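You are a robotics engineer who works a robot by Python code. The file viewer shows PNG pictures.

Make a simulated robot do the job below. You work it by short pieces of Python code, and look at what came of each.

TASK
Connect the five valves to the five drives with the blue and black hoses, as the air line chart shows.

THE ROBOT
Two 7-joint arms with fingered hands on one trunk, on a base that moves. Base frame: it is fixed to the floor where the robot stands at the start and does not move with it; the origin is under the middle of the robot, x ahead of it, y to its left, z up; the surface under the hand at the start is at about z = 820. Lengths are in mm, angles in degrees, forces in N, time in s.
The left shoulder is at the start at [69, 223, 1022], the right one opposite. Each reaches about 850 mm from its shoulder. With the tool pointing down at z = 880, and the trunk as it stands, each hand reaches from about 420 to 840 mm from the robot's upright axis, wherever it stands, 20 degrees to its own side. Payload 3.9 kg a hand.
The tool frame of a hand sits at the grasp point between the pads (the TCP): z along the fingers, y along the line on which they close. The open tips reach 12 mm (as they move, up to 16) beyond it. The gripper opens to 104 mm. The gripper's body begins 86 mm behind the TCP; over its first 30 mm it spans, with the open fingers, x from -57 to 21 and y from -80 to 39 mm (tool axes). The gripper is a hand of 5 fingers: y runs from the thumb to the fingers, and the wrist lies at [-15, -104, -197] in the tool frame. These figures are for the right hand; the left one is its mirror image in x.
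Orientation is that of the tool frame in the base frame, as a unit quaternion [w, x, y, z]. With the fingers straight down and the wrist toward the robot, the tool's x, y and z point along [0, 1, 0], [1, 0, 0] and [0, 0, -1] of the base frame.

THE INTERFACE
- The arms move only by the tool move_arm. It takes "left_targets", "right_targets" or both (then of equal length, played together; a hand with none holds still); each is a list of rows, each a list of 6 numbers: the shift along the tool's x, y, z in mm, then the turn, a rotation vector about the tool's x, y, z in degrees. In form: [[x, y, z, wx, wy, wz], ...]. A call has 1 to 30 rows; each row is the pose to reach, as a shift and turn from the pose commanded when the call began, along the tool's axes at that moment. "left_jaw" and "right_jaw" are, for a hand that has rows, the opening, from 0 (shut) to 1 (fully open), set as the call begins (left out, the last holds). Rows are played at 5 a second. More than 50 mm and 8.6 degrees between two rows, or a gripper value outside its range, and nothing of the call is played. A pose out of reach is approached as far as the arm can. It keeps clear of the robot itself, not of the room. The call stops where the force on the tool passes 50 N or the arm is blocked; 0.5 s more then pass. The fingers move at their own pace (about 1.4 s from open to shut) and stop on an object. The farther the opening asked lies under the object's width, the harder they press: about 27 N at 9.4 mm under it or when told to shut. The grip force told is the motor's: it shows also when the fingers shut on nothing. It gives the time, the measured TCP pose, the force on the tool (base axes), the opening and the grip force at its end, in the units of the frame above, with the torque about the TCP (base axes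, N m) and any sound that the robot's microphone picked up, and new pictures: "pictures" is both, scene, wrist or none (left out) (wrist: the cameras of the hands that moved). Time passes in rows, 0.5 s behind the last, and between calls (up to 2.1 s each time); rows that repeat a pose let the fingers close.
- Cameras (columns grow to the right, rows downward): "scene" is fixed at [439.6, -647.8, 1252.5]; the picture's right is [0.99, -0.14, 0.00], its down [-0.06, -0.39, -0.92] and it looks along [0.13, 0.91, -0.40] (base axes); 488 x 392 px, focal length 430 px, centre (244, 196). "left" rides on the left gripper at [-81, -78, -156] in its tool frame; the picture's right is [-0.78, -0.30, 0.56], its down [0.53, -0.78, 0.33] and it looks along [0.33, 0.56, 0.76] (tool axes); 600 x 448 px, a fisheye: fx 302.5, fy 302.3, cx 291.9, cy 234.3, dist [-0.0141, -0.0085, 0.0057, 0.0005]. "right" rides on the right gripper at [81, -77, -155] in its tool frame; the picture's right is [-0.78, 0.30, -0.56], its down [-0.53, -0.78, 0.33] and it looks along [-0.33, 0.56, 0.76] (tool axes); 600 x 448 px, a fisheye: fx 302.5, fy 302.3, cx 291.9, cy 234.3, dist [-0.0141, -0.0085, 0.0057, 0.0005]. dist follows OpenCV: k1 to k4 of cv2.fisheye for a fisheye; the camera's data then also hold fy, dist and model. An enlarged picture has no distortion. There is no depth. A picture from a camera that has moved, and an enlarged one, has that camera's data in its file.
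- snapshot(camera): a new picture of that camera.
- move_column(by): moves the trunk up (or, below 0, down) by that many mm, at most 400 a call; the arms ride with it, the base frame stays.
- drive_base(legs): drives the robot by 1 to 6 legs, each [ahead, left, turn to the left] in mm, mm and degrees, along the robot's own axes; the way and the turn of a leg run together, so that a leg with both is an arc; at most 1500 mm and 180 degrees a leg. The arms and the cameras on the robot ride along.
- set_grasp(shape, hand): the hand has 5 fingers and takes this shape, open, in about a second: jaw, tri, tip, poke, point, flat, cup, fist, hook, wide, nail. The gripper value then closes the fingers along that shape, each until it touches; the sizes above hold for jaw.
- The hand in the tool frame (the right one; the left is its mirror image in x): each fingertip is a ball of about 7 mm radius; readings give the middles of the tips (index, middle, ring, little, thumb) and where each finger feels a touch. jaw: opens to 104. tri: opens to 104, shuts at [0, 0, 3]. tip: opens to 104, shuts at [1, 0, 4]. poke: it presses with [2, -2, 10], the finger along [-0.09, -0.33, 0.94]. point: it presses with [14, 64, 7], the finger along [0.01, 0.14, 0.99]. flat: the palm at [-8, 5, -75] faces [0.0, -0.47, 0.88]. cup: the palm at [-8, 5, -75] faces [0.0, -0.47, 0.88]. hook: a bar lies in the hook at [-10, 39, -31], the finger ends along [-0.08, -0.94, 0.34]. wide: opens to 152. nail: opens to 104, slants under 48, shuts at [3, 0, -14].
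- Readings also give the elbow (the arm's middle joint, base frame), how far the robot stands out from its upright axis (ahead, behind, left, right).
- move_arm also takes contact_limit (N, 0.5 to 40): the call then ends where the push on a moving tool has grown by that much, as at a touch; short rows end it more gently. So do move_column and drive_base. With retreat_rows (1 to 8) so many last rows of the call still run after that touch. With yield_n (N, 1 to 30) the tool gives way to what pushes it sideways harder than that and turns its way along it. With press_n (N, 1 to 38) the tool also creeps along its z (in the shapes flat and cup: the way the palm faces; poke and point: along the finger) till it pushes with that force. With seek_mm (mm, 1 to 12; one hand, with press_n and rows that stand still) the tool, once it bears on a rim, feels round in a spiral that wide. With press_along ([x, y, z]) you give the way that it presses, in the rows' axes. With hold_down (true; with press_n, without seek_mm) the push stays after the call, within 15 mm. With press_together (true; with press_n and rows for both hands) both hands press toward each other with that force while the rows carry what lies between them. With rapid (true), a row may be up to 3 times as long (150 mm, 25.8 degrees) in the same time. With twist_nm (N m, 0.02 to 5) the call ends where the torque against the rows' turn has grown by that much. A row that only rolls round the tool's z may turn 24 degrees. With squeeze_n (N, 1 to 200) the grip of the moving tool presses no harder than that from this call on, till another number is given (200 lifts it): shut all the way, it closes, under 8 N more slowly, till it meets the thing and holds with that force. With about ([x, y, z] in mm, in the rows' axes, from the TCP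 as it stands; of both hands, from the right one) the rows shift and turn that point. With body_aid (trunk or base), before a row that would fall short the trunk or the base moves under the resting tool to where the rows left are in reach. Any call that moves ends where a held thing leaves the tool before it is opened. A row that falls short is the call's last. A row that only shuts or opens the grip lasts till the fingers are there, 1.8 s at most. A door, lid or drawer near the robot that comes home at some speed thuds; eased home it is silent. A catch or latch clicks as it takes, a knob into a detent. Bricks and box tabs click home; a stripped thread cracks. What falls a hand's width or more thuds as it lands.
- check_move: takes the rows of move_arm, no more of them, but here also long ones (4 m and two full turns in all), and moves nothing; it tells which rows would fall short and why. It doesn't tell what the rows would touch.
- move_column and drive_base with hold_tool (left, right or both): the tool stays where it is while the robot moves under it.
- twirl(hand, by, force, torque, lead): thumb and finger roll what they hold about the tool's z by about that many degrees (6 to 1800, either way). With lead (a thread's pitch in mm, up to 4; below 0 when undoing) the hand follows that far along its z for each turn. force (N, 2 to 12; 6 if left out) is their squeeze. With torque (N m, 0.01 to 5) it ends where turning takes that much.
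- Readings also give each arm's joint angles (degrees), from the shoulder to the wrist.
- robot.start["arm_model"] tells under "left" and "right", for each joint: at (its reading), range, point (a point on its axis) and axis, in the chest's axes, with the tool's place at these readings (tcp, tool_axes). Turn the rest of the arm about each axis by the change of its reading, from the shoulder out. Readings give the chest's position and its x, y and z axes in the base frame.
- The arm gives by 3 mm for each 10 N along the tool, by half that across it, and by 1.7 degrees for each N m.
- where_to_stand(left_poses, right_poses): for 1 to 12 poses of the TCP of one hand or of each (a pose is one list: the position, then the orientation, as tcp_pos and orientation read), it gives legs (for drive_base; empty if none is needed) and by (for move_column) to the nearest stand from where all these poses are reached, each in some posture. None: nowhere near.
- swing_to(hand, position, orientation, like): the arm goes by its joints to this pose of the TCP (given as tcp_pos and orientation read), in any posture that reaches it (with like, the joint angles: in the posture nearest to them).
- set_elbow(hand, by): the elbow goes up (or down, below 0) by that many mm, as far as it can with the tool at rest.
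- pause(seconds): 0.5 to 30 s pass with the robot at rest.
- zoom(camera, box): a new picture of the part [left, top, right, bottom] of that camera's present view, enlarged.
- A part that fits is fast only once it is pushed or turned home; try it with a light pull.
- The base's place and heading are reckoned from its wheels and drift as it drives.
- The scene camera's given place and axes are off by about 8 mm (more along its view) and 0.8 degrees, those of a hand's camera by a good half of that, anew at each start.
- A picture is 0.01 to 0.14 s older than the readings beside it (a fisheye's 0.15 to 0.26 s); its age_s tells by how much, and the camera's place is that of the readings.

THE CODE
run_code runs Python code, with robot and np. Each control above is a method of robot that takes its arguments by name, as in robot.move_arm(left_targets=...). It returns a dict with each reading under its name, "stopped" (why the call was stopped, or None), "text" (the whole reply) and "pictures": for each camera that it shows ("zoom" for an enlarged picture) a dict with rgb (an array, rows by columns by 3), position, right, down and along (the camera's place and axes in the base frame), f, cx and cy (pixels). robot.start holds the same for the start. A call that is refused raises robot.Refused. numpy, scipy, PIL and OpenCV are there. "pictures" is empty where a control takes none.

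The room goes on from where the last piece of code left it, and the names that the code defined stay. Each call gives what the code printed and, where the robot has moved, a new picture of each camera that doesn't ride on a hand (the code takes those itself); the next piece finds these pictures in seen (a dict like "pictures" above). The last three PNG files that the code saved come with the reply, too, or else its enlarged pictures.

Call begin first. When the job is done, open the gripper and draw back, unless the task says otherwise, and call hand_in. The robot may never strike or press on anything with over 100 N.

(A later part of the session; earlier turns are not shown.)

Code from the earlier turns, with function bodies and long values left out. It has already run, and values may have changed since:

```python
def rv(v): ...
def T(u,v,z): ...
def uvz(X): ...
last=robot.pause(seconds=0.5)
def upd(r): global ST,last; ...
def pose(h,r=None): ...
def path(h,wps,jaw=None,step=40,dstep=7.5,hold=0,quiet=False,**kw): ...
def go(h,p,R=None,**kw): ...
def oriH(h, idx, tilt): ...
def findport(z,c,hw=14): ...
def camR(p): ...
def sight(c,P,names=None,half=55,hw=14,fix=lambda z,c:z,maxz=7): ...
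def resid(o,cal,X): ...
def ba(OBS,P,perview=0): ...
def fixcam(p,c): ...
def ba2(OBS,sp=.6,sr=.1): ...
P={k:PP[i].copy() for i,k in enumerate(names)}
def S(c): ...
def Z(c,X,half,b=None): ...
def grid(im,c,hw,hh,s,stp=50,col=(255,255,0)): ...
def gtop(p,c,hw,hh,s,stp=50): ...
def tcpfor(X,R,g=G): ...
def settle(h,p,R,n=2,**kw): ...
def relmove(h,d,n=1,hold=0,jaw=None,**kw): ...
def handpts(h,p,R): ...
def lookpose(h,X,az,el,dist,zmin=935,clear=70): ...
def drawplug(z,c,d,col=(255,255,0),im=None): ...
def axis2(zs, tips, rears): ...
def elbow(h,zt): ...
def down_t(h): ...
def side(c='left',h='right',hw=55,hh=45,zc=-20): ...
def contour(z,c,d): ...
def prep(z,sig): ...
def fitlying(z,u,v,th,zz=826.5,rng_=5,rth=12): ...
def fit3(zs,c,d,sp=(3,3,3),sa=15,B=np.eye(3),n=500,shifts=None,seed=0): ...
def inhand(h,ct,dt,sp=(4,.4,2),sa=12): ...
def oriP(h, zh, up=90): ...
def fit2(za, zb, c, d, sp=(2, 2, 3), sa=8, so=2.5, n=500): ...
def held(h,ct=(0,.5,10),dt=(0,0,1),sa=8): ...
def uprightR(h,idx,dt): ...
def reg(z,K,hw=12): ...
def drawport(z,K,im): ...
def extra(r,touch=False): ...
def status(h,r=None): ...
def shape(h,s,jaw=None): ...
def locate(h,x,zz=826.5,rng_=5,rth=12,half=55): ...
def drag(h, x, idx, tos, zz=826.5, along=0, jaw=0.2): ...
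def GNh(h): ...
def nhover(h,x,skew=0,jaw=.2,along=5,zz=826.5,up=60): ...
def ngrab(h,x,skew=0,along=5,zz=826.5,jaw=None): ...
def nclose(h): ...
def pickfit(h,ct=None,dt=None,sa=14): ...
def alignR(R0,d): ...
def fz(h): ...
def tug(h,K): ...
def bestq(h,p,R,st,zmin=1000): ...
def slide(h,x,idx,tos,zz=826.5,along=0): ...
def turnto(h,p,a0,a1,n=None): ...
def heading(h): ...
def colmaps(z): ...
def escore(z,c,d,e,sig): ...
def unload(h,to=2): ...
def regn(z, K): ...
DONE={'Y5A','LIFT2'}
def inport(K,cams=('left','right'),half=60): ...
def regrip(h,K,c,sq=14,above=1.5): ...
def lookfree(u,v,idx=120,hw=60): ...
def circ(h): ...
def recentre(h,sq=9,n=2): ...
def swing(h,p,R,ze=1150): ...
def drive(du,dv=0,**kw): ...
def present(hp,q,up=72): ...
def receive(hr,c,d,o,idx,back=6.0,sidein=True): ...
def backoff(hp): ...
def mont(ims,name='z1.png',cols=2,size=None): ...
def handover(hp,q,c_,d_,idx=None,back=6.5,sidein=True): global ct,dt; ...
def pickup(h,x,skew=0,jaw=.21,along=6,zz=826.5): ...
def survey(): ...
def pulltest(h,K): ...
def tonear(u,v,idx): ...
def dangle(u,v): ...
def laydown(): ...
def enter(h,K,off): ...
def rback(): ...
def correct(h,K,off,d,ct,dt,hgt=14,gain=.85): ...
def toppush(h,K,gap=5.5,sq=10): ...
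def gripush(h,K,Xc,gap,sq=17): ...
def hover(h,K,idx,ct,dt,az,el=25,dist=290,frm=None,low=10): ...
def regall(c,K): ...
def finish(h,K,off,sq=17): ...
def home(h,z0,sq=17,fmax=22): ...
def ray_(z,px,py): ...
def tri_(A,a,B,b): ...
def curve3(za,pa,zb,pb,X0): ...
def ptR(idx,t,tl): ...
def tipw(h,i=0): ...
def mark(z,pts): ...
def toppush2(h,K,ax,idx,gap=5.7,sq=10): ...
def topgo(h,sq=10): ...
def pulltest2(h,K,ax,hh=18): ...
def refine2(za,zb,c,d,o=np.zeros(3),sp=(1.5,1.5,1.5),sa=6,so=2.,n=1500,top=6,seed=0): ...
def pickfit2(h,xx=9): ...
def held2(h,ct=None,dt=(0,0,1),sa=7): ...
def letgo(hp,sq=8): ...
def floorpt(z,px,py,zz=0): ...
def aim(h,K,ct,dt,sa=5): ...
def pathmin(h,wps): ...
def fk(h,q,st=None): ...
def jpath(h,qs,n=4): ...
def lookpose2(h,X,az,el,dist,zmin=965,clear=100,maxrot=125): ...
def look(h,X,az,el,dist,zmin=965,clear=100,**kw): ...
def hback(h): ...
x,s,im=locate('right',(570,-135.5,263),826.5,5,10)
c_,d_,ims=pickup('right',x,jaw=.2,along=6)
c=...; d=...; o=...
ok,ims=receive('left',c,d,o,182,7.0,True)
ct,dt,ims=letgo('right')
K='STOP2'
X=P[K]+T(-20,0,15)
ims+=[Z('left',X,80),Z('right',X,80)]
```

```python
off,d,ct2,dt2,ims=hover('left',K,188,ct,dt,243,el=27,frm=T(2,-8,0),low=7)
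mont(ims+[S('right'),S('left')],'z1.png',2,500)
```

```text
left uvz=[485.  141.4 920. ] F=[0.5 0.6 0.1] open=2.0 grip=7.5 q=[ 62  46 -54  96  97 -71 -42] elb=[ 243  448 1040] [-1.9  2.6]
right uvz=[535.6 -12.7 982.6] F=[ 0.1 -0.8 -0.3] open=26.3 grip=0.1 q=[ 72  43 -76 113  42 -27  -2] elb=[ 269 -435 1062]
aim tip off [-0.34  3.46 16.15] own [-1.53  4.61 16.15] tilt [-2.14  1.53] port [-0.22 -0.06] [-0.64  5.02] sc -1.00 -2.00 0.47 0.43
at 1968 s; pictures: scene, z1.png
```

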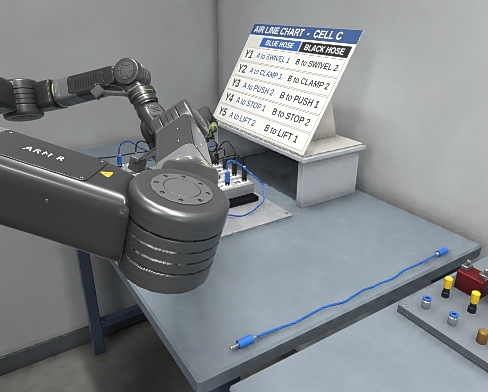

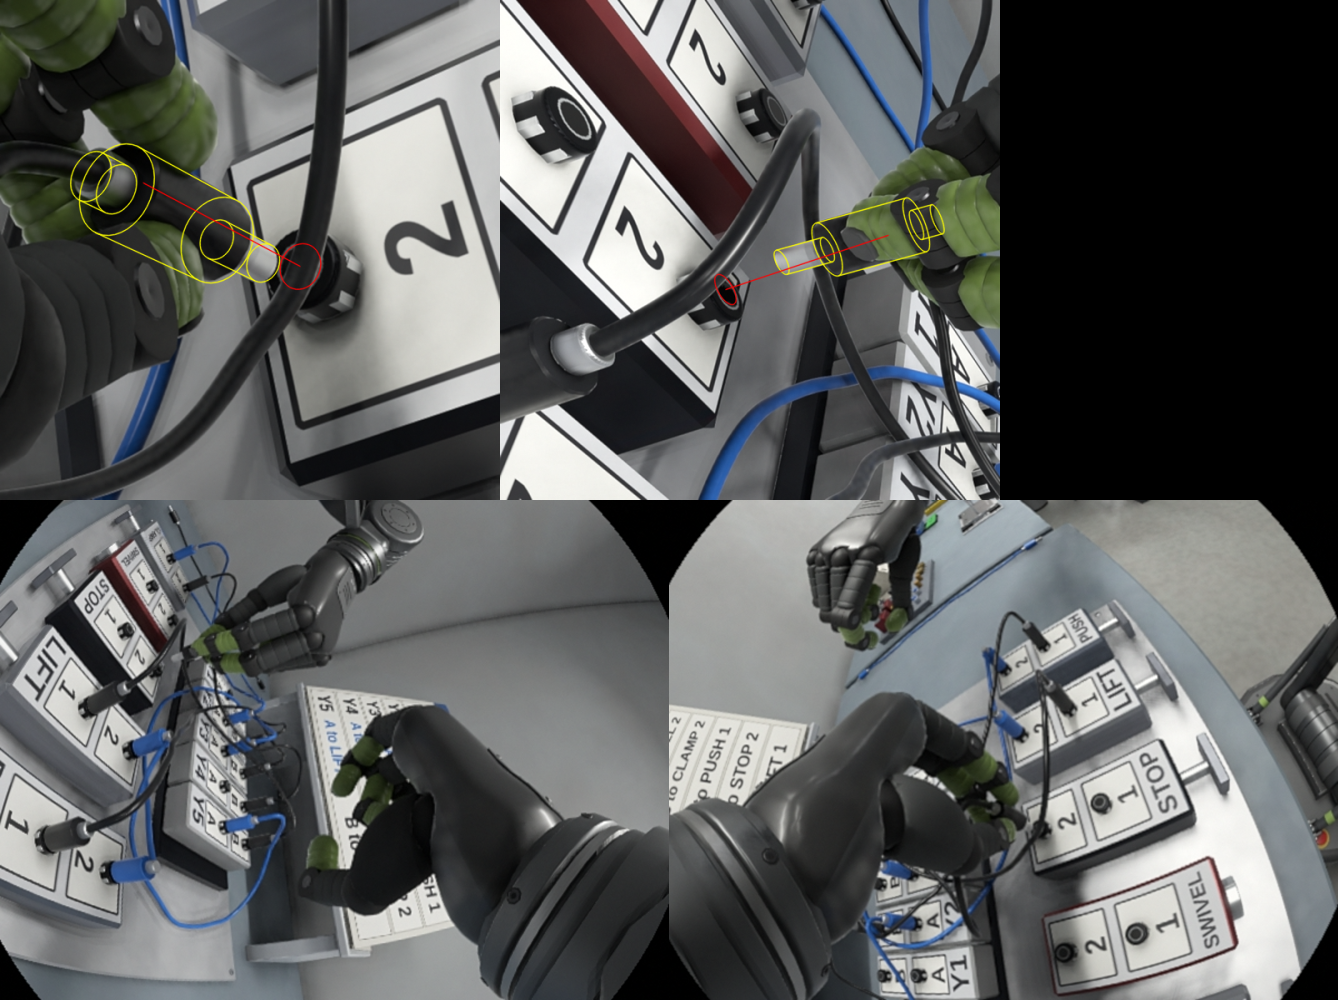

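```python
off,d,ct2,dt2,ims=correct('left',K,off,d,ct2,dt2,hgt=8,gain=.6)
X=P[K]+[0,0,4]
mont(ims+[Z('left',X,22),Z('right',X,22)],'z1.png',2,550)
```

```text
aim tip off [-0.69 -0.69  7.53] own [-0.71 -0.68  7.53] tilt [ 0.39 -0.51] port [-1.63 -1.11] [-0.94 -1.05] sc -1.00 -2.00 0.46 0.41
at 1969 s; pictures: scene, z1.png
```

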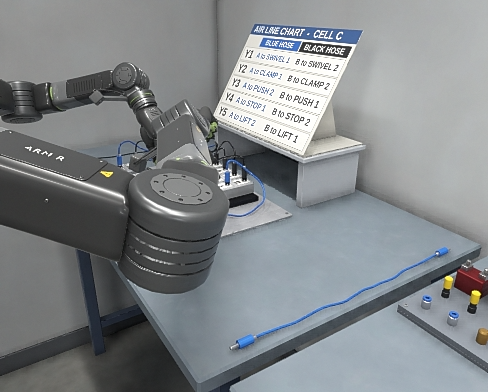

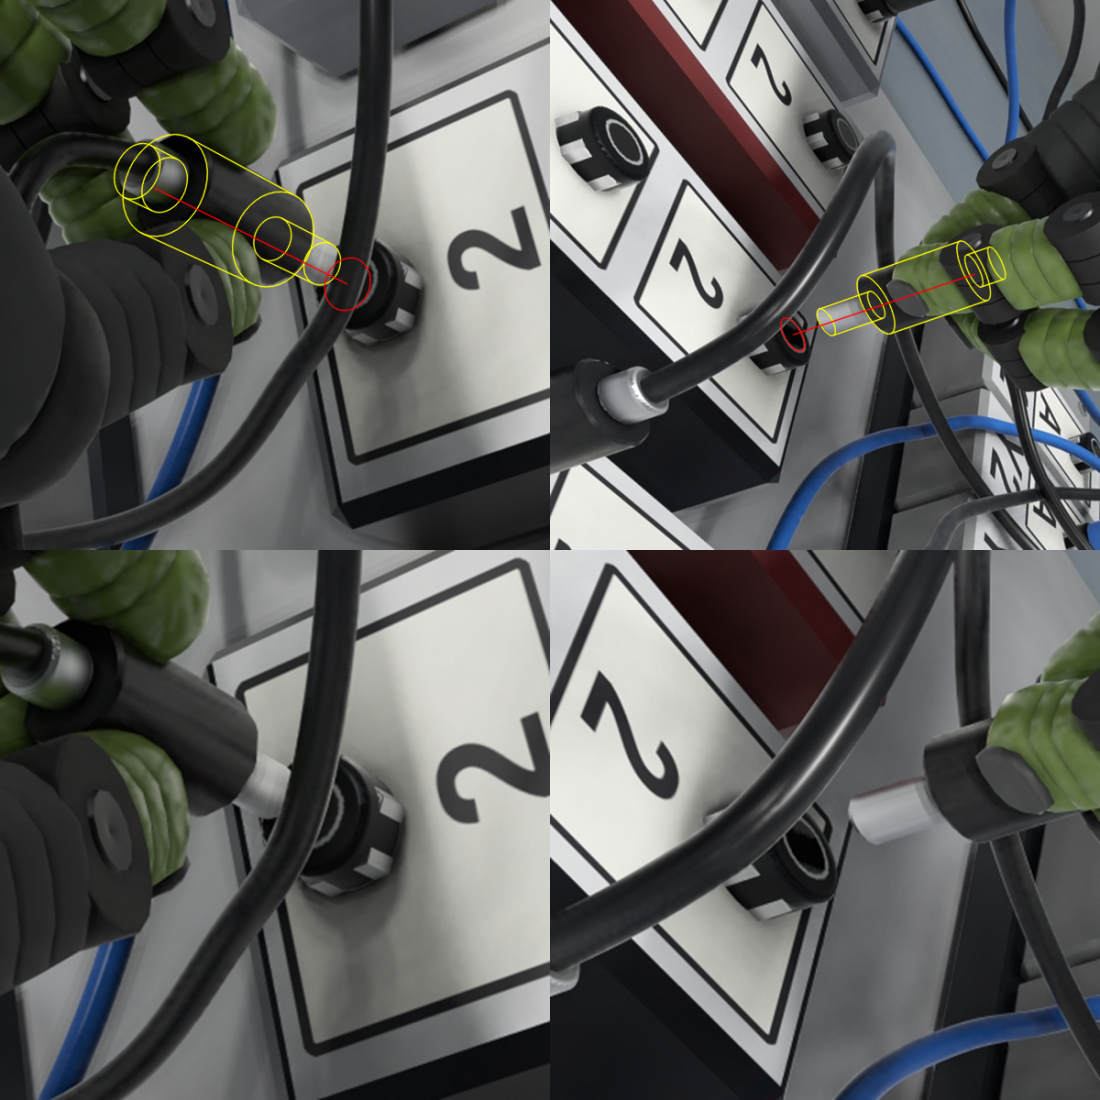

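```python
ok,z0,ims=finish('left',K,off);print(ok)
mont(ims,'z1.png',2,550)
```

```text
enter 1.4:-0.2 1.9:2.5 4.2:4.5 5.7:3.1 7.4:6.2 7.9:8.8 [-1.1  1.1  8.8] [-2.1  3.8]
unloaded [-0.3   0.86  0.73] 0.0
  circ [0.7 0.5] 11.3 0.8
left uvz=[482.4 132.9 896.1] F=[-0.1  0.3  0.5] open=0.8 grip=5.0 q=[ 64  43 -59  96  92 -72 -39] elb=[ 255  433 1043] left_touch: [[-4.9, 2.5, 4.2], [6.6, 4.7, 4.5], -, -, [-0.3, -5.0, 3.8]]
home 5.9:5.1(1) 6.2:6.8(1) 8.2:9.8(0) 10.4:11.5(4) 11.7:12.1(9) 14.7:12.7(8) 14.0:14.0(8) 14.3:14.7(7) 16.6:14.1(7) 18.0:13.5(6) 19.8:12.5(6)
snap False
[[-7.6, 0.9, 0.9], [10.9, 0.3, 1.2], [25.7, -3.5, -65.0], [36.5, -4.8, -69.9], [0.2, -0.5, 1.0]]
False
at 1994 s; pictures: scene, z1.png
```

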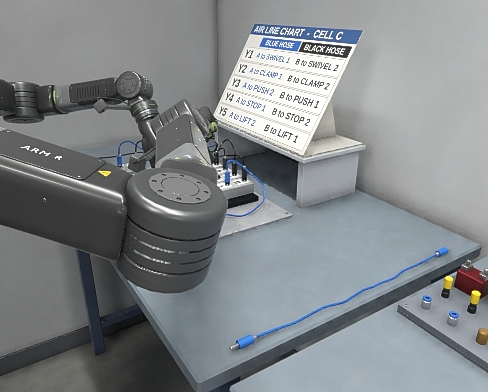

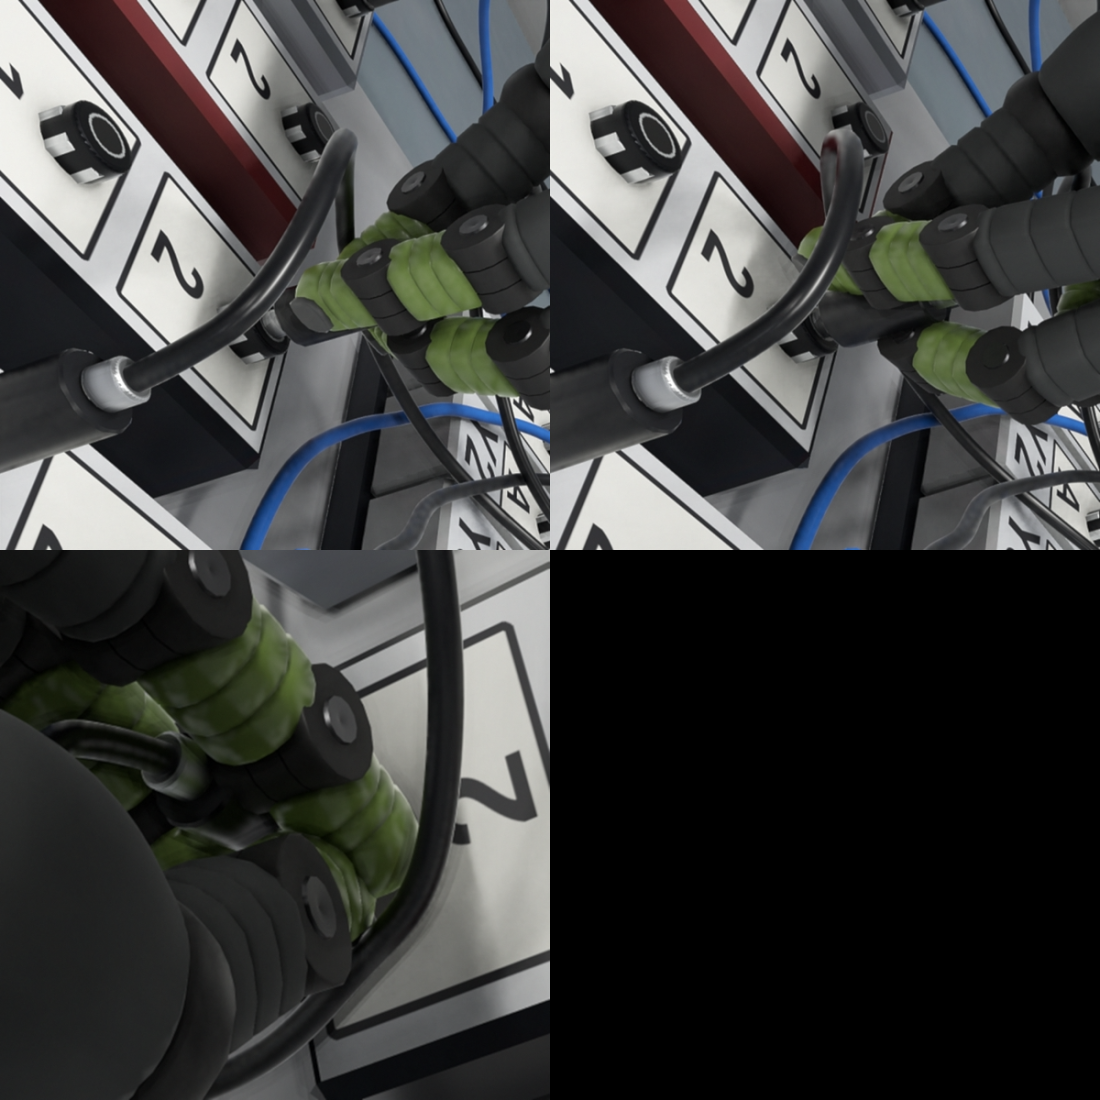

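```python
print(status('left'))
unload('left',3)
p,Rm=pose('left')
relmove('left',Rm@[0,3,0],2,hold=4,jaw=.24);print(status('left'),extra(last,True))
relmove('left',Rm@[0,4,0]+T(0,0,12),3,contact_limit=3);relmove('left',T(0,0,32),4,contact_limit=3,hold=2);print(status('left'))
c,d,xx,ims=inport(K)
mont(ims,'z1.png',2,600)
```

```text
left uvz=[482.4 144.3 882.8] F=[-0.3  5.6 12.5] open=0.3 grip=16.8 q=[ 62  44 -58  96  92 -70 -41] elb=[ 245  444 1035]
unloaded [0.74 1.86 4.21] 0.3
left uvz=[480.6 140.9 880.7] F=[-0.7  7.2  2.3] open=26.4 grip=0.2 q=[ 62  44 -59  96  92 -70 -40] elb=[ 248  438 1033] 
left uvz=[481.3 138.2 925.2] F=[-0.   0.  -0.2] open=23.8 grip=0.1 q=[ 66  44 -57  97  94 -75 -37] elb=[ 255  438 1049]
inport tilt(tip dir) u,v, gap, off [0.4 2.2 3.2 0.2 0.7] 0.62
at 2000 s; pictures: scene, z1.png
```

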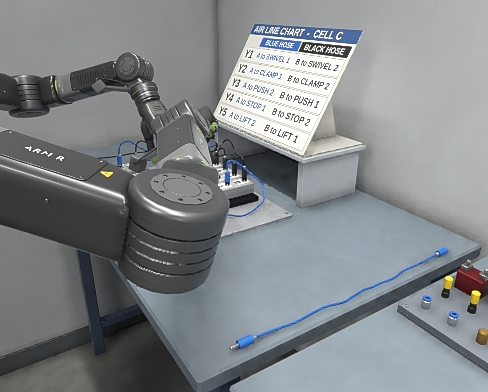

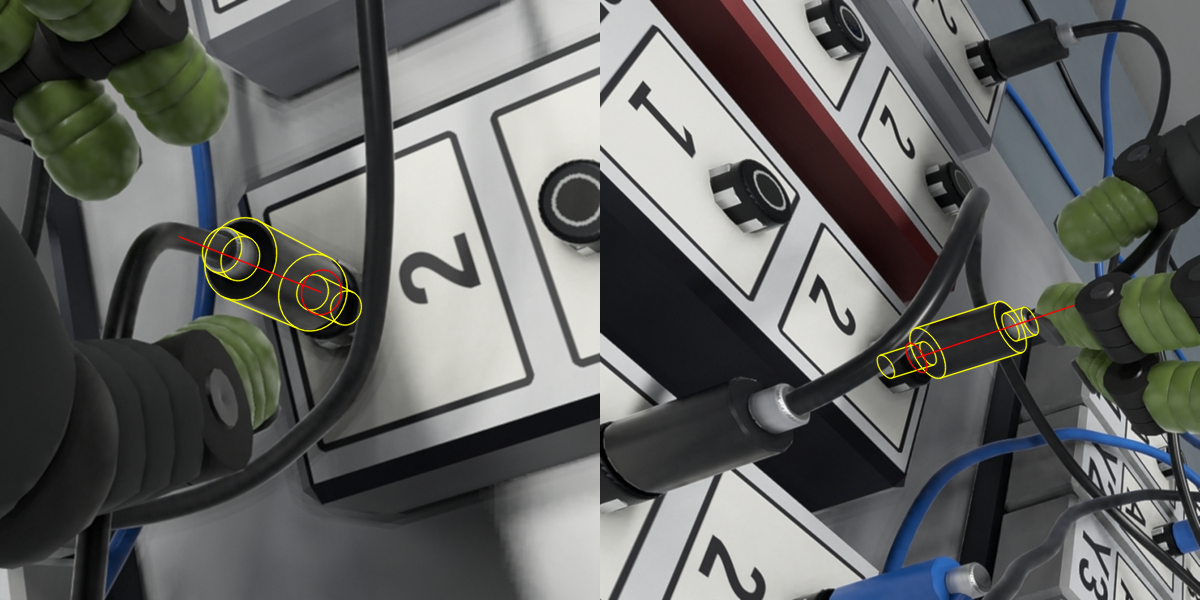

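```python
za,oa,s1=regall('left',K);print(uvz(oa),s1)
axp=P[K]+oa;Rn=oriH('left',195,0)
a2=np.r_[axp[:2],P[K][2]+3.2+24+8.5];q=tcpfor(a2,Rn,np.array([0,0.5,3.5]))
go('left',q+[0,0,15],Rn,jaw=.15,hold=3)
settle('left',q,Rn,step=4,n=2,contact_limit=3,hold=1);print(status('left'),extra(last,True))
relmove('left',[0,0,0],1,hold=5,jaw=0,squeeze_n=4);print(status('left'),extra(last,True),last['left_fingertips'])
X=P[K]+[0,0,18]
mont([Z(c_,X,40) for c_ in('left','right')],'z1.png',2,600)
```

```text
[0.55 0.99 0.  ] -1
left uvz=[483.9 137.2 909. ] F=[ 0.1  0.8 -0.6] open=14.5 grip=0.0 q=[ 65  45 -59  98  90 -70 -30] elb=[ 253  443 1048] 
left uvz=[484.6 135.7 910.5] F=[-0.5  0.1  1.3] open=0.0 grip=4.0 q=[ 65  45 -58  98  90 -70 -30] elb=[ 253  443 1048] left_touch: [[-4.0, 2.6, 7.0], -, -, -, [1.7, -2.3, 6.6]] [[-8.0, 2.4, 5.1], [8.9, 1.5, 3.7], [24.7, -6.4, -61.2], [36.0, -7.3, -66.9], [0.8, -6.4, 3.2]]
at 2005 s; pictures: scene, z1.png
```

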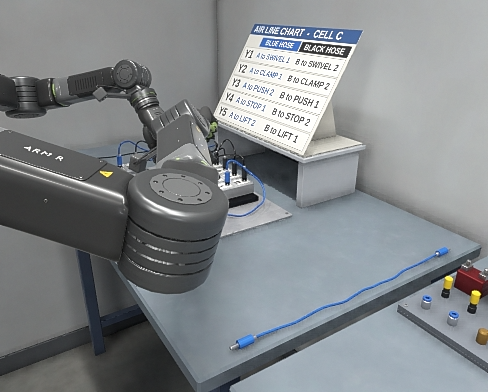

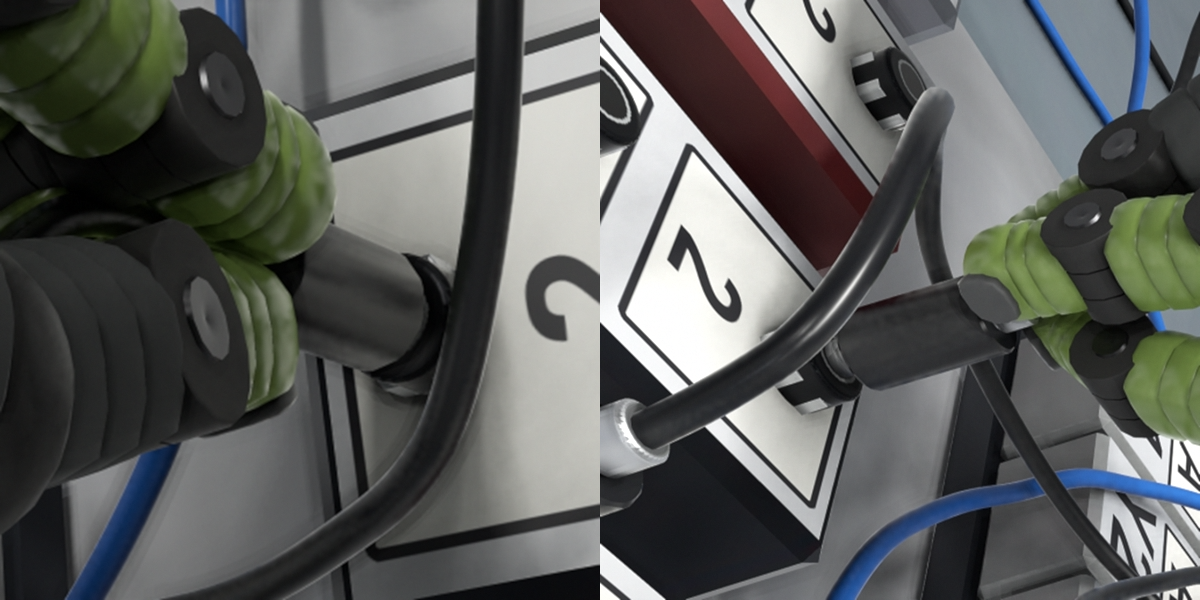

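```python
relmove('left',T(0,0,1),1,hold=3,jaw=.16)
q=T(483.4,131.6,908.8)
settle('left',q,Rn,step=4,n=2,hold=1);print(status('left'),extra(last,True))
relmove('left',[0,0,0],1,hold=5,jaw=0,squeeze_n=4);print(status('left'),extra(last,True),last['left_fingertips'],circ('left'))
mont([Z(c_,X,40) for c_ in('left','right')],'z1.png',2,600)
```

```text
left uvz=[483.4 130.7 908.2] F=[0.8 0.7 0.2] open=17.7 grip=0.0 q=[ 65  44 -59  99  89 -70 -30] elb=[ 256  437 1043] 
left uvz=[483.8 130.5 908.5] F=[0.1 0.2 0.2] open=0.0 grip=2.8 q=[ 65  44 -59  99  89 -70 -30] elb=[ 256  437 1043] left_touch: [[-1.4, -1.6, 4.7], [4.0, 2.2, 11.3], -, -, [0.3, -6.1, 3.6]] [[-8.5, -1.0, 3.2], [8.7, 6.0, 4.7], [25.6, -5.7, -60.5], [35.6, -7.1, -65.4], [0.4, -11.4, 2.6]] (array([ 1.65, -1.32]), np.float64(10.159085810559642))
at 2011 s; pictures: scene, z1.png
```

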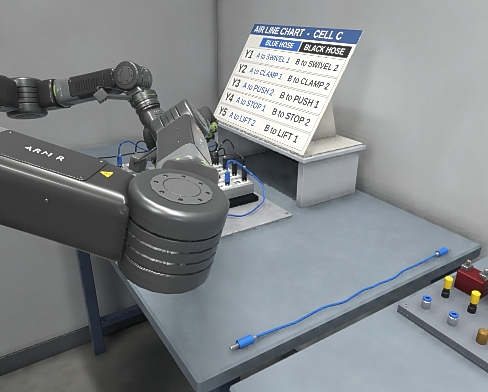

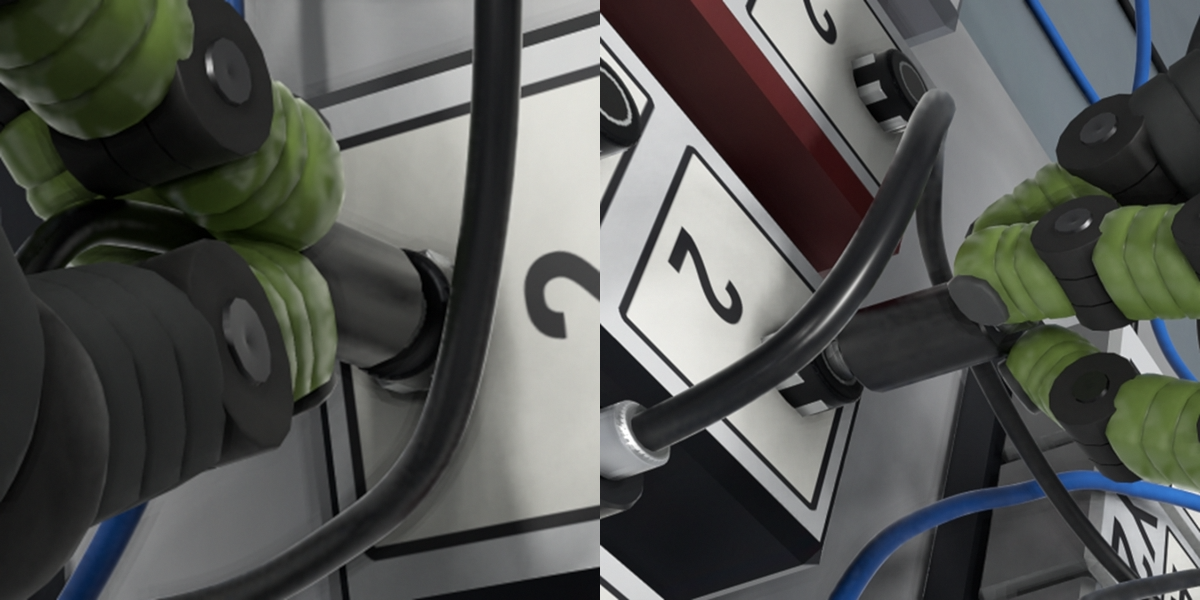

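```python
cc,r=circ('left');p,Rm=pose('left');axp=p+Rm@[cc[0],cc[1],3]
relmove('left',Rm@[1.3,0,0],1,hold=1)
ok=topgo('left');print(ok,status('left'),extra(last,True))
X=P[K]+[0,0,14]
mont([Z(c_,X,40) for c_ in('left','right')],'z1.png',2,600)
```

```text
closed [[-8.5, -1.0, 3.2], [7.3, 4.2, 5.7]] [-1.0, -10.7, 3.9] [ 0.1 -0.2  0.9]
top -1.6:5.7 -0.4:7.7 -1.3:11.2 -1.2:14.3 -1.1:16.1 -1.1:17.8 -0.9:21.0 -1.0:22.6
False left uvz=[486.2 129.9 907.4] F=[ 0.1  0.8 22.6] open=0.0 grip=9.9 q=[ 64  44 -59  98  88 -69 -29] elb=[ 252  438 1043] left_touch: [[-3.9, -4.5, 6.0], [4.3, 2.7, 12.1], -, -, [1.0, -6.1, 3.9]]
at 2021 s; pictures: scene, z1.png
```

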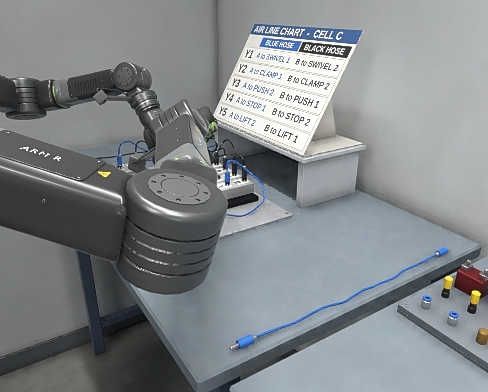

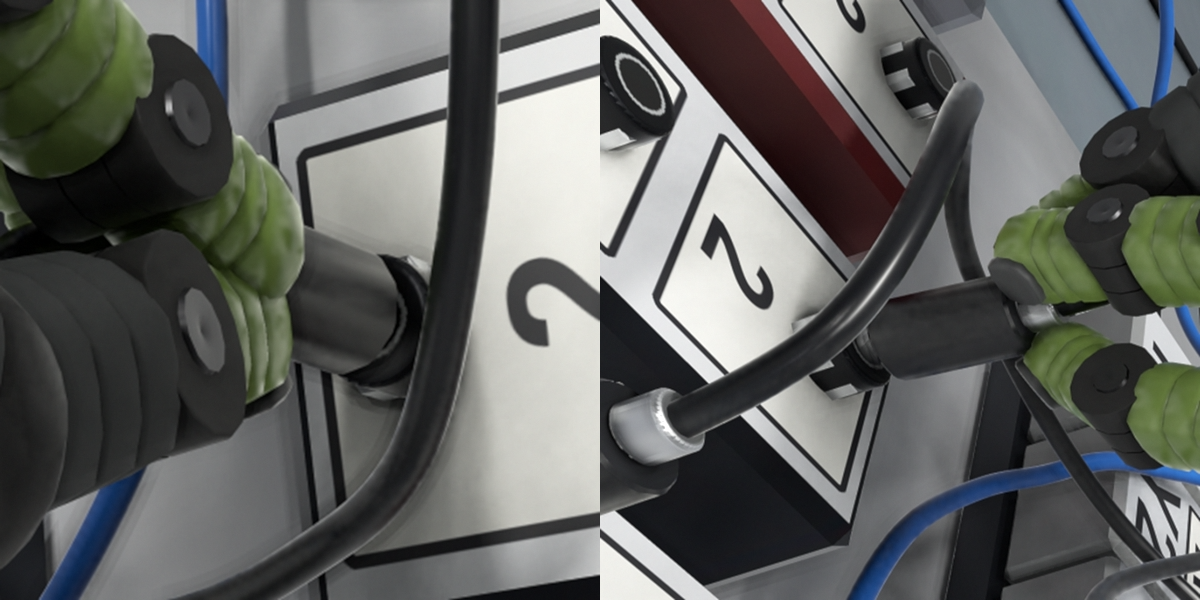

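```python
ok=False
for dd_ in (T(-1.5,1,0),T(-1.5,1,-.5),T(-1,-1.5,0),T(1.5,-1.5,0),T(1.5,1.5,-.5)):
    relmove('left',dd_,2,hold=2,jaw=0,squeeze_n=12);print(status('left')[:70],last['left_fingertips'][0],last['left_fingertips'][1],last['left_fingertips'][4])
    if 'snap' in last['text']: ok=True;break
    if fz('left')[2]>28: break
mont([Z(c_,X,40) for c_ in('left','right')],'z1.png',2,600)
```

```text
>> heard: snap
left uvz=[486.5 130.3 902.1] F=[ 1.5 -1.2 15.7] open=0.0 grip=11.6 q=[ [-6.2, -6.4, -0.6] [6.7, 4.4, 5.5] [1.2, -10.1, 3.0]
at 2021 s; pictures: scene, z1.png
```

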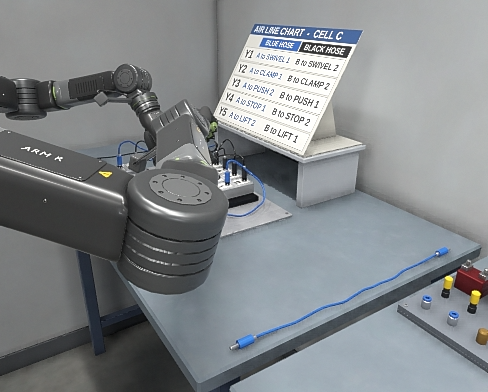

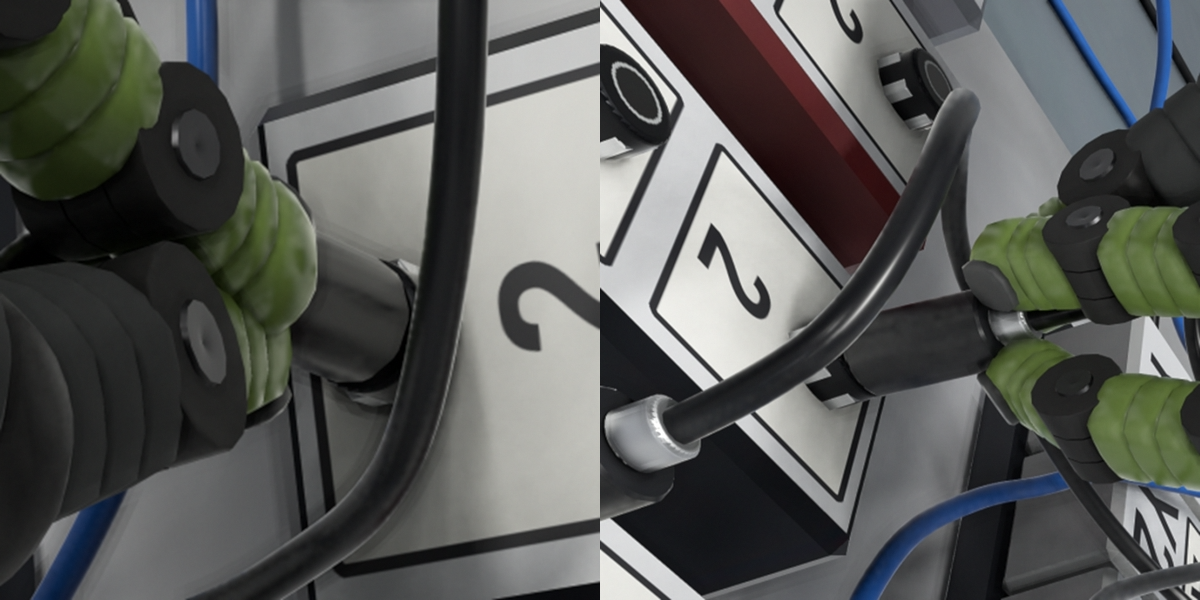

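```python
z=pulltest2('left',K,axp);DONE.add(K)
go('left',T(500,300,1100),oriH('left',205,0))
if hback('right'): im=survey()
mont([z,im],'z1.png',2,650)
```

```text
unloaded [ 1.94 -1.84  2.47] 0.0
left uvz=[485.5 132.9 890.2] F=[-0.   0.3  0. ] open=4.6 grip=7.1 q=[ 63  44 -59  98  88 -69 -30] elb=[ 249  436 1038] (array([-1.16, -1.63]), np.float64(11.72760252479316))
pull [-0.8  1.3 -3.1] rise 0.9 [-1.4 -1.1]
left uvz=[ 485.5  135.4 1000.8] F=[1.1 0.6 0.3] open=21.6 grip=0.0 q=[ 75  43 -56  98  95 -80 -24] elb=[ 272  438 1086]
right uvz=[ 497.2 -169.9 1048. ] F=[-0.2 -0.4 -0.7] open=26.3 grip=0.0 q=[ 89  49 -68 114  66 -86  52] elb=[ 261 -458 1147]
at 2044 s; pictures: scene, z1.png
```

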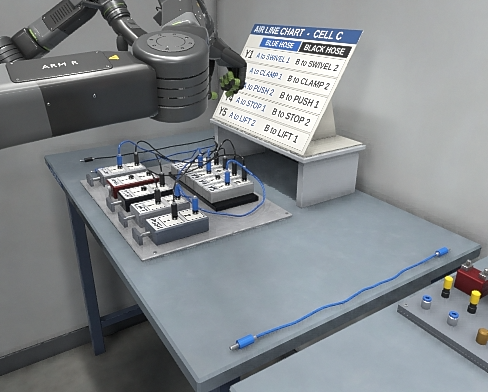

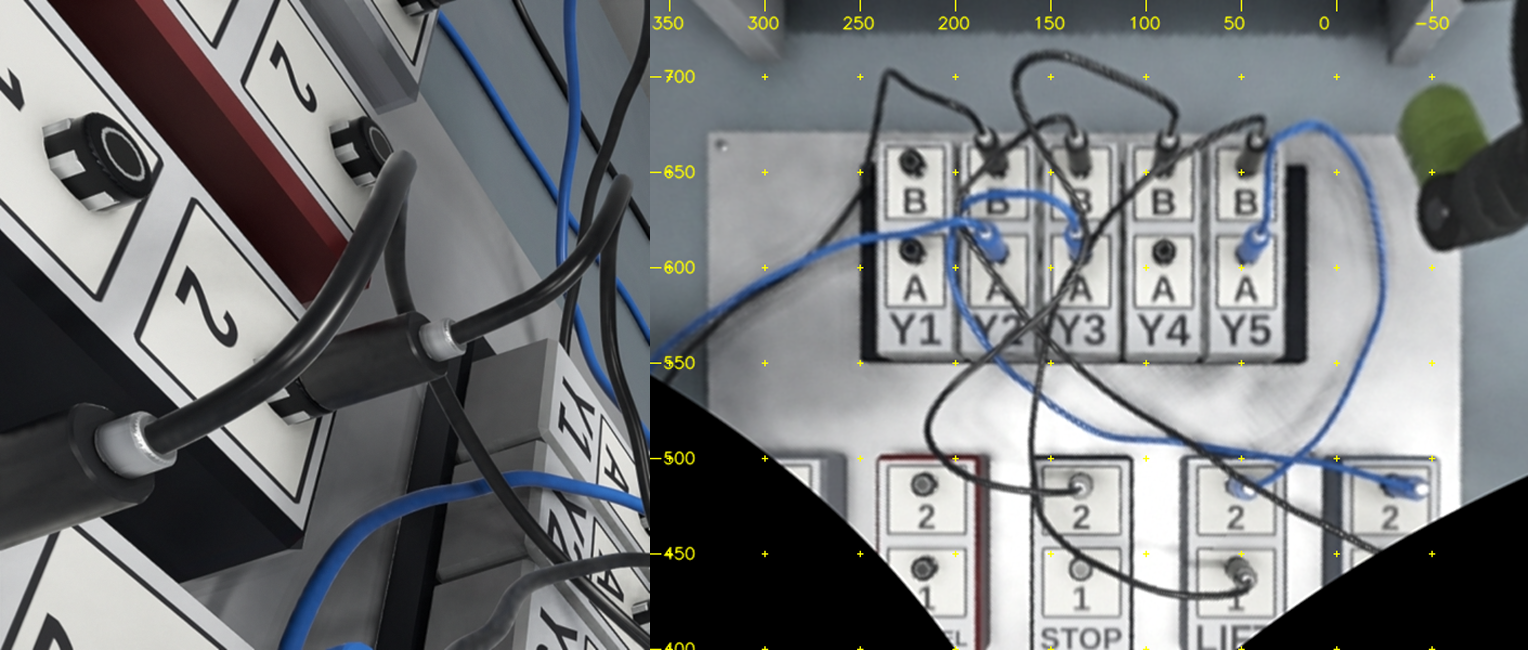

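```python
hback('right')
path('right',[(T(440,-290,1000),oriH('right',140,0)),(T(402,-372,940),oriH('right',180,0))]);print(status('right'))
COL='blue'
x,s,im=locate('right',(386,-381,180),826.5,8,12)
assert s>.45
im1=slide('right',x,180,[(x[0]+6,x[1]+40,188),(x[0]+26,x[1]+112,192)])
x,s,im2=locate('right',(x[0]+24,x[1]+114,182),826.5,9,15)
mont([im,im1,im2],'z1.png',3,450)
```

```text
right uvz=[ 501.7 -171.4 1051.2] F=[-0.3 -0.4 -0.6] open=26.3 grip=0.1 q=[ 90  48 -67 114  66 -87  52] elb=[ 264 -457 1145]
right uvz=[ 401.6 -372.1  939.9] F=[-0.5  0.7 -0.2] open=26.3 grip=0.1 q=[ 65  76 -60  94 120 -84 -75] elb=[ 119 -537 1122]
plug [ 387.5 -383.2  180.3] score 0.62
plug [ 386.4 -382.   180.9] score 0.50
right uvz=[ 385.  -383.3  834.2] F=[-0.2 -0.5  1.7] open=7.4 grip=0.1 q=[ 55  77 -67  92 120 -71 -87] elb=[ 109 -539 1106]
right uvz=[ 413.7 -270.4  832.6] F=[ 0.1 -0.6  2.5] open=10.8 grip=4.7 q=[ 59  62 -67  94 111 -74 -79] elb=[ 177 -500 1069]
plug [ 414.4 -268.   177.1] score 0.66
at 2071 s; pictures: scene, z1.png
```

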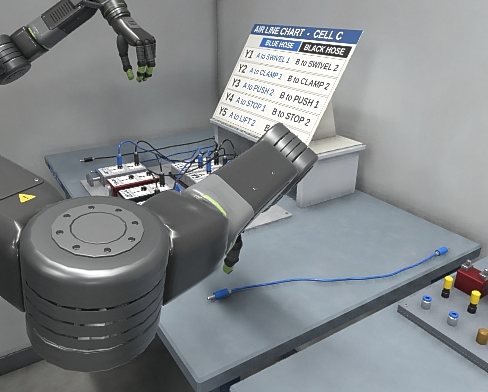

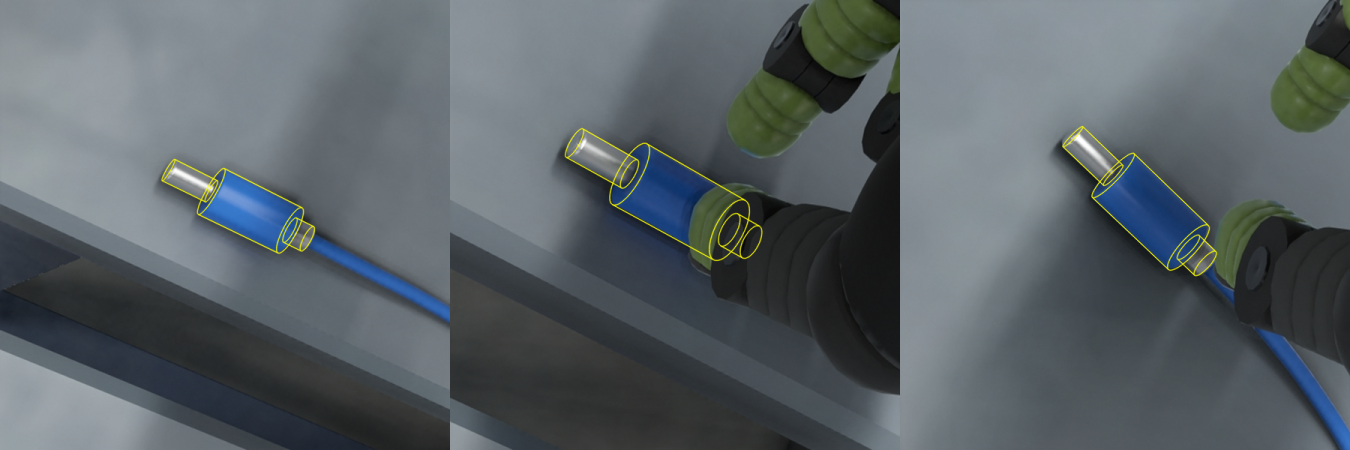

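```python
u,v=x[0],x[1]
go('right',T(440,-250,980),oriH('right',140,0))
tonear(u-5,v,14)
c_,d_,ims=pickup('right',x,skew=14,jaw=.19,along=5)
mont(ims,'z1.png',2,450)
```

```text
right uvz=[ 414.8 -265.6  925.4] F=[-0.7 -0.3 -0.4] open=18.2 grip=0.1 q=[ 107   46 -111  121   74 -108  149] elb=[ 273 -444 1195]
right uvz=[ 406.4 -270.2  833.9] F=[ 0.6 -0.3  0.5] open=20.3 grip=0.1 q=[ 101   42 -121  118   67  -99  158] elb=[ 290 -430 1163]
plug [ 415.2 -268.7  176.9] score 0.58
plug [ 414.1 -267.7  177.7] score 0.53
   >> stopped in row 11 (right hand): contact
right uvz=[ 406.3 -268.6  812.7] F=[-0.8 -0.7  0.4] open=20.4 grip=0.0 q=[  98   41 -121  117   65  -98  159] elb=[ 293 -426 1152] STOP right_touch: [[5.7, 12.5, -7.0], -, -, -, -] | stopped in row 11 (right hand): contact
right uvz=[ 405.8 -268.3  812.5] F=[ 0.7 -0.6  3.6] open=8.7 grip=5.1 q=[  98   41 -121  117   65  -98  159] elb=[ 293 -427 1151] right_touch: [[4.4, 8.9, -10.9], -, -, -, [1.9, -7.1, -14.8]]
right uvz=[ 406.5 -267.6  822.2] F=[0.2 0.1 0. ] open=6.2 grip=13.5 q=[  98   42 -120  117   66  -98  158] elb=[ 289 -429 1156] right_touch: [[3.9, 4.8, -14.2], -, -, -, [2.4, -6.7, -15.2]]
inhand [  7.66  -0.19 -12.  ] [-1.   -0.07 -0.  ] 0.61
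at 2094 s; pictures: scene, z1.png
```

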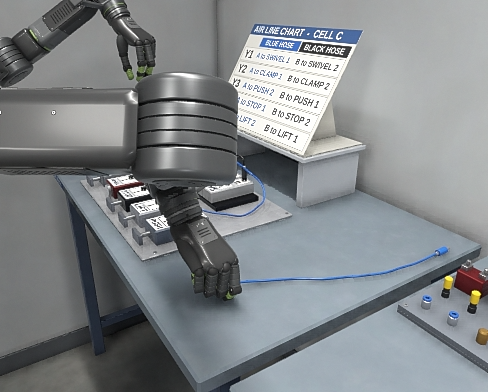

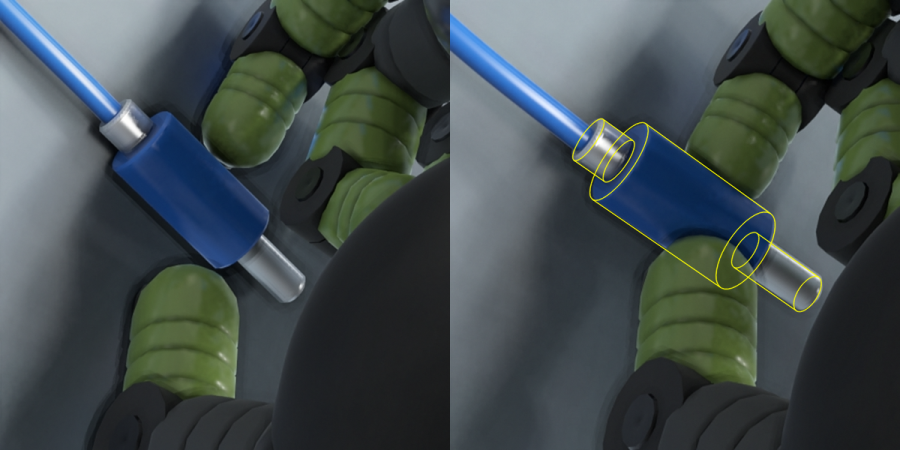

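```python
dangle(u-5,v)
upd(robot.pause(seconds=6))
ims=[]
for i in range(2):
    ims.append(robot.zoom(camera='scene',box=[200,130,400,290])['pictures']['zoom']);upd(robot.pause(seconds=.5))
mont(ims,'z1.png',3,380)
```

```text
right uvz=[ 586.2 -274.2 1288.7] F=[ 0.  -0.1 -0.1] open=6.1 grip=13.1 q=[135  34 -96  60  92 -90  29] elb=[ 251 -391 1326]
at 2111 s; pictures: scene, z1.png
```

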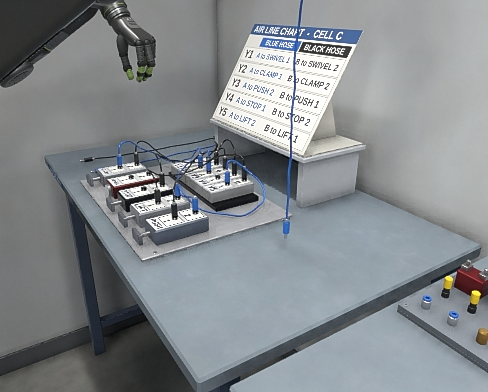

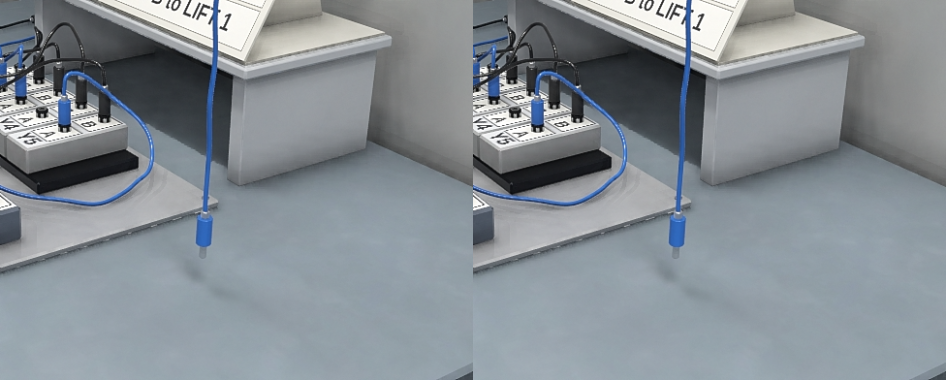

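```python
p0,R=pose('right')
go('right',p0+T(-27,-30,0),R,step=3,hold=12)
laydown();print(status('right'))
q=T(520,40,1020)
go('left',T(500,240,1090),oriH('left',200,0),jaw=.25)
ok=present('right',q)
go('left',q+T(-15,125,70),oriH('left',200,0),jaw=.25)
c,d,o,ims=pickfit2('right',8.5)
mont(ims,'z1.png',2,500)
```

```text
right uvz=[ 549.6 -193.8 1191. ] F=[-0.2 -0.5 -0.4] open=6.3 grip=13.4 q=[131  39 -99  90  88 -84  54] elb=[ 247 -416 1303]
right uvz=[ 519.    42.6 1022.1] F=[-0.3  0.3  0.3] open=6.2 grip=13.0 q=[ 77  41 -82 107  48 -17 109] elb=[ 284 -423 1069]
pick c [ 10.01  -0.12 -12.14] d [-0.99 -0.1  -0.08] world [ 519.81   33.97 1035.73] [-0.07 -0.38 -0.92] off [-1.29  0.13 -0.81] scores 0.69 0.44
at 2128 s; pictures: scene, z1.png
```

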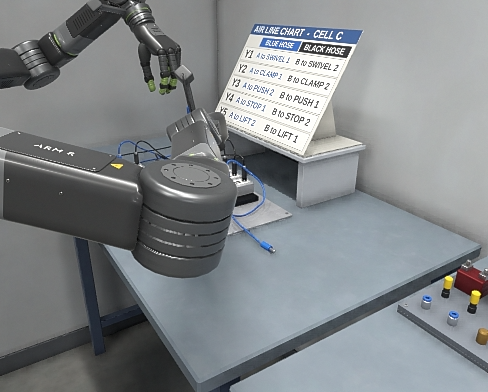

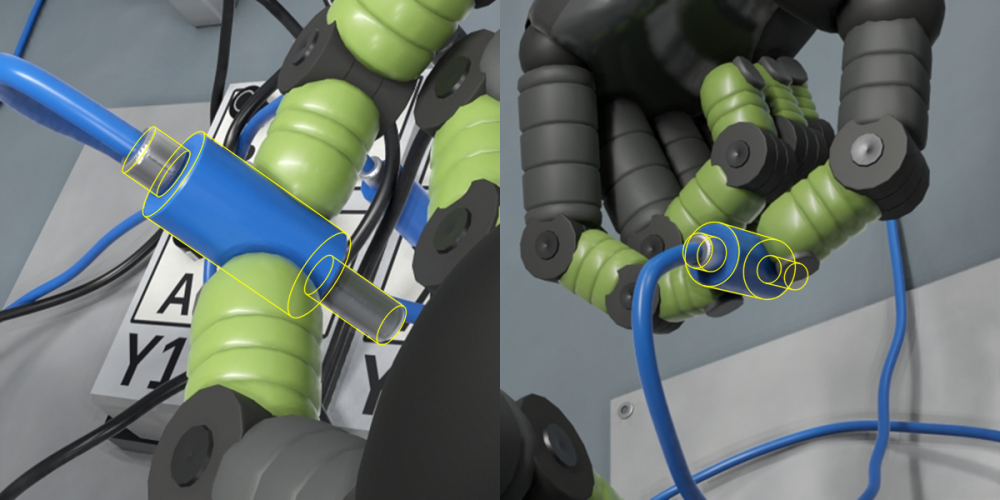

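```python
ok,ims=receive('left',c,d,o,182,5.0,True);print(ok)
if ok:
    ct,dt,i3=letgo('right');ims+=i3
mont(ims,'z1.png',2,450)
```

```text
left uvz=[ 520.9   45.  1064.4] F=[0.4 0.1 0.2] open=26.7 grip=0.1 q=[ 76  28 -46  79 110 -79 -41] elb=[ 319  366 1068]
recv fit [-0.01 -0.74  0.14] [-0.   -0.39 -0.92] 0.45 picker view [-0.02 -0.38 -0.93] 0.62
  circ [0.4 2.5] 11.6 6.5
left uvz=[ 519.5   38.6 1041.7] F=[ 0.2 -0.8  1.2] open=6.5 grip=9.3 q=[ 74  29 -48  80 110 -76 -42] elb=[ 315  367 1056] left_touch: [[-7.6, 6.8, 6.1], [7.7, 5.5, 8.0], -, -, [-0.3, -4.1, 2.7]] | right_touch: [[4.9, 6.4, -14.8], -, -, -, [3.7, -8.2, -14.3]]
True
left uvz=[ 518.2   37.1 1041.5] F=[0.  0.1 0.2] open=4.0 grip=8.1 q=[ 74  29 -48  80 110 -76 -42] elb=[ 315  367 1056] left_touch: [[-5.5, 5.2, 4.0], [5.0, 5.6, 4.8], -, -, [-0.2, -3.8, 2.0]] circ [-0.1  1.7] 11.4
held c [0.32 0.76 9.73] d [ 0.06 -0.06  1.  ] tip [ 1.79 -0.59 34.15] off [1.43 0.3  1.16] scores 0.44 0.40
at 2144 s; pictures: scene, z1.png
```

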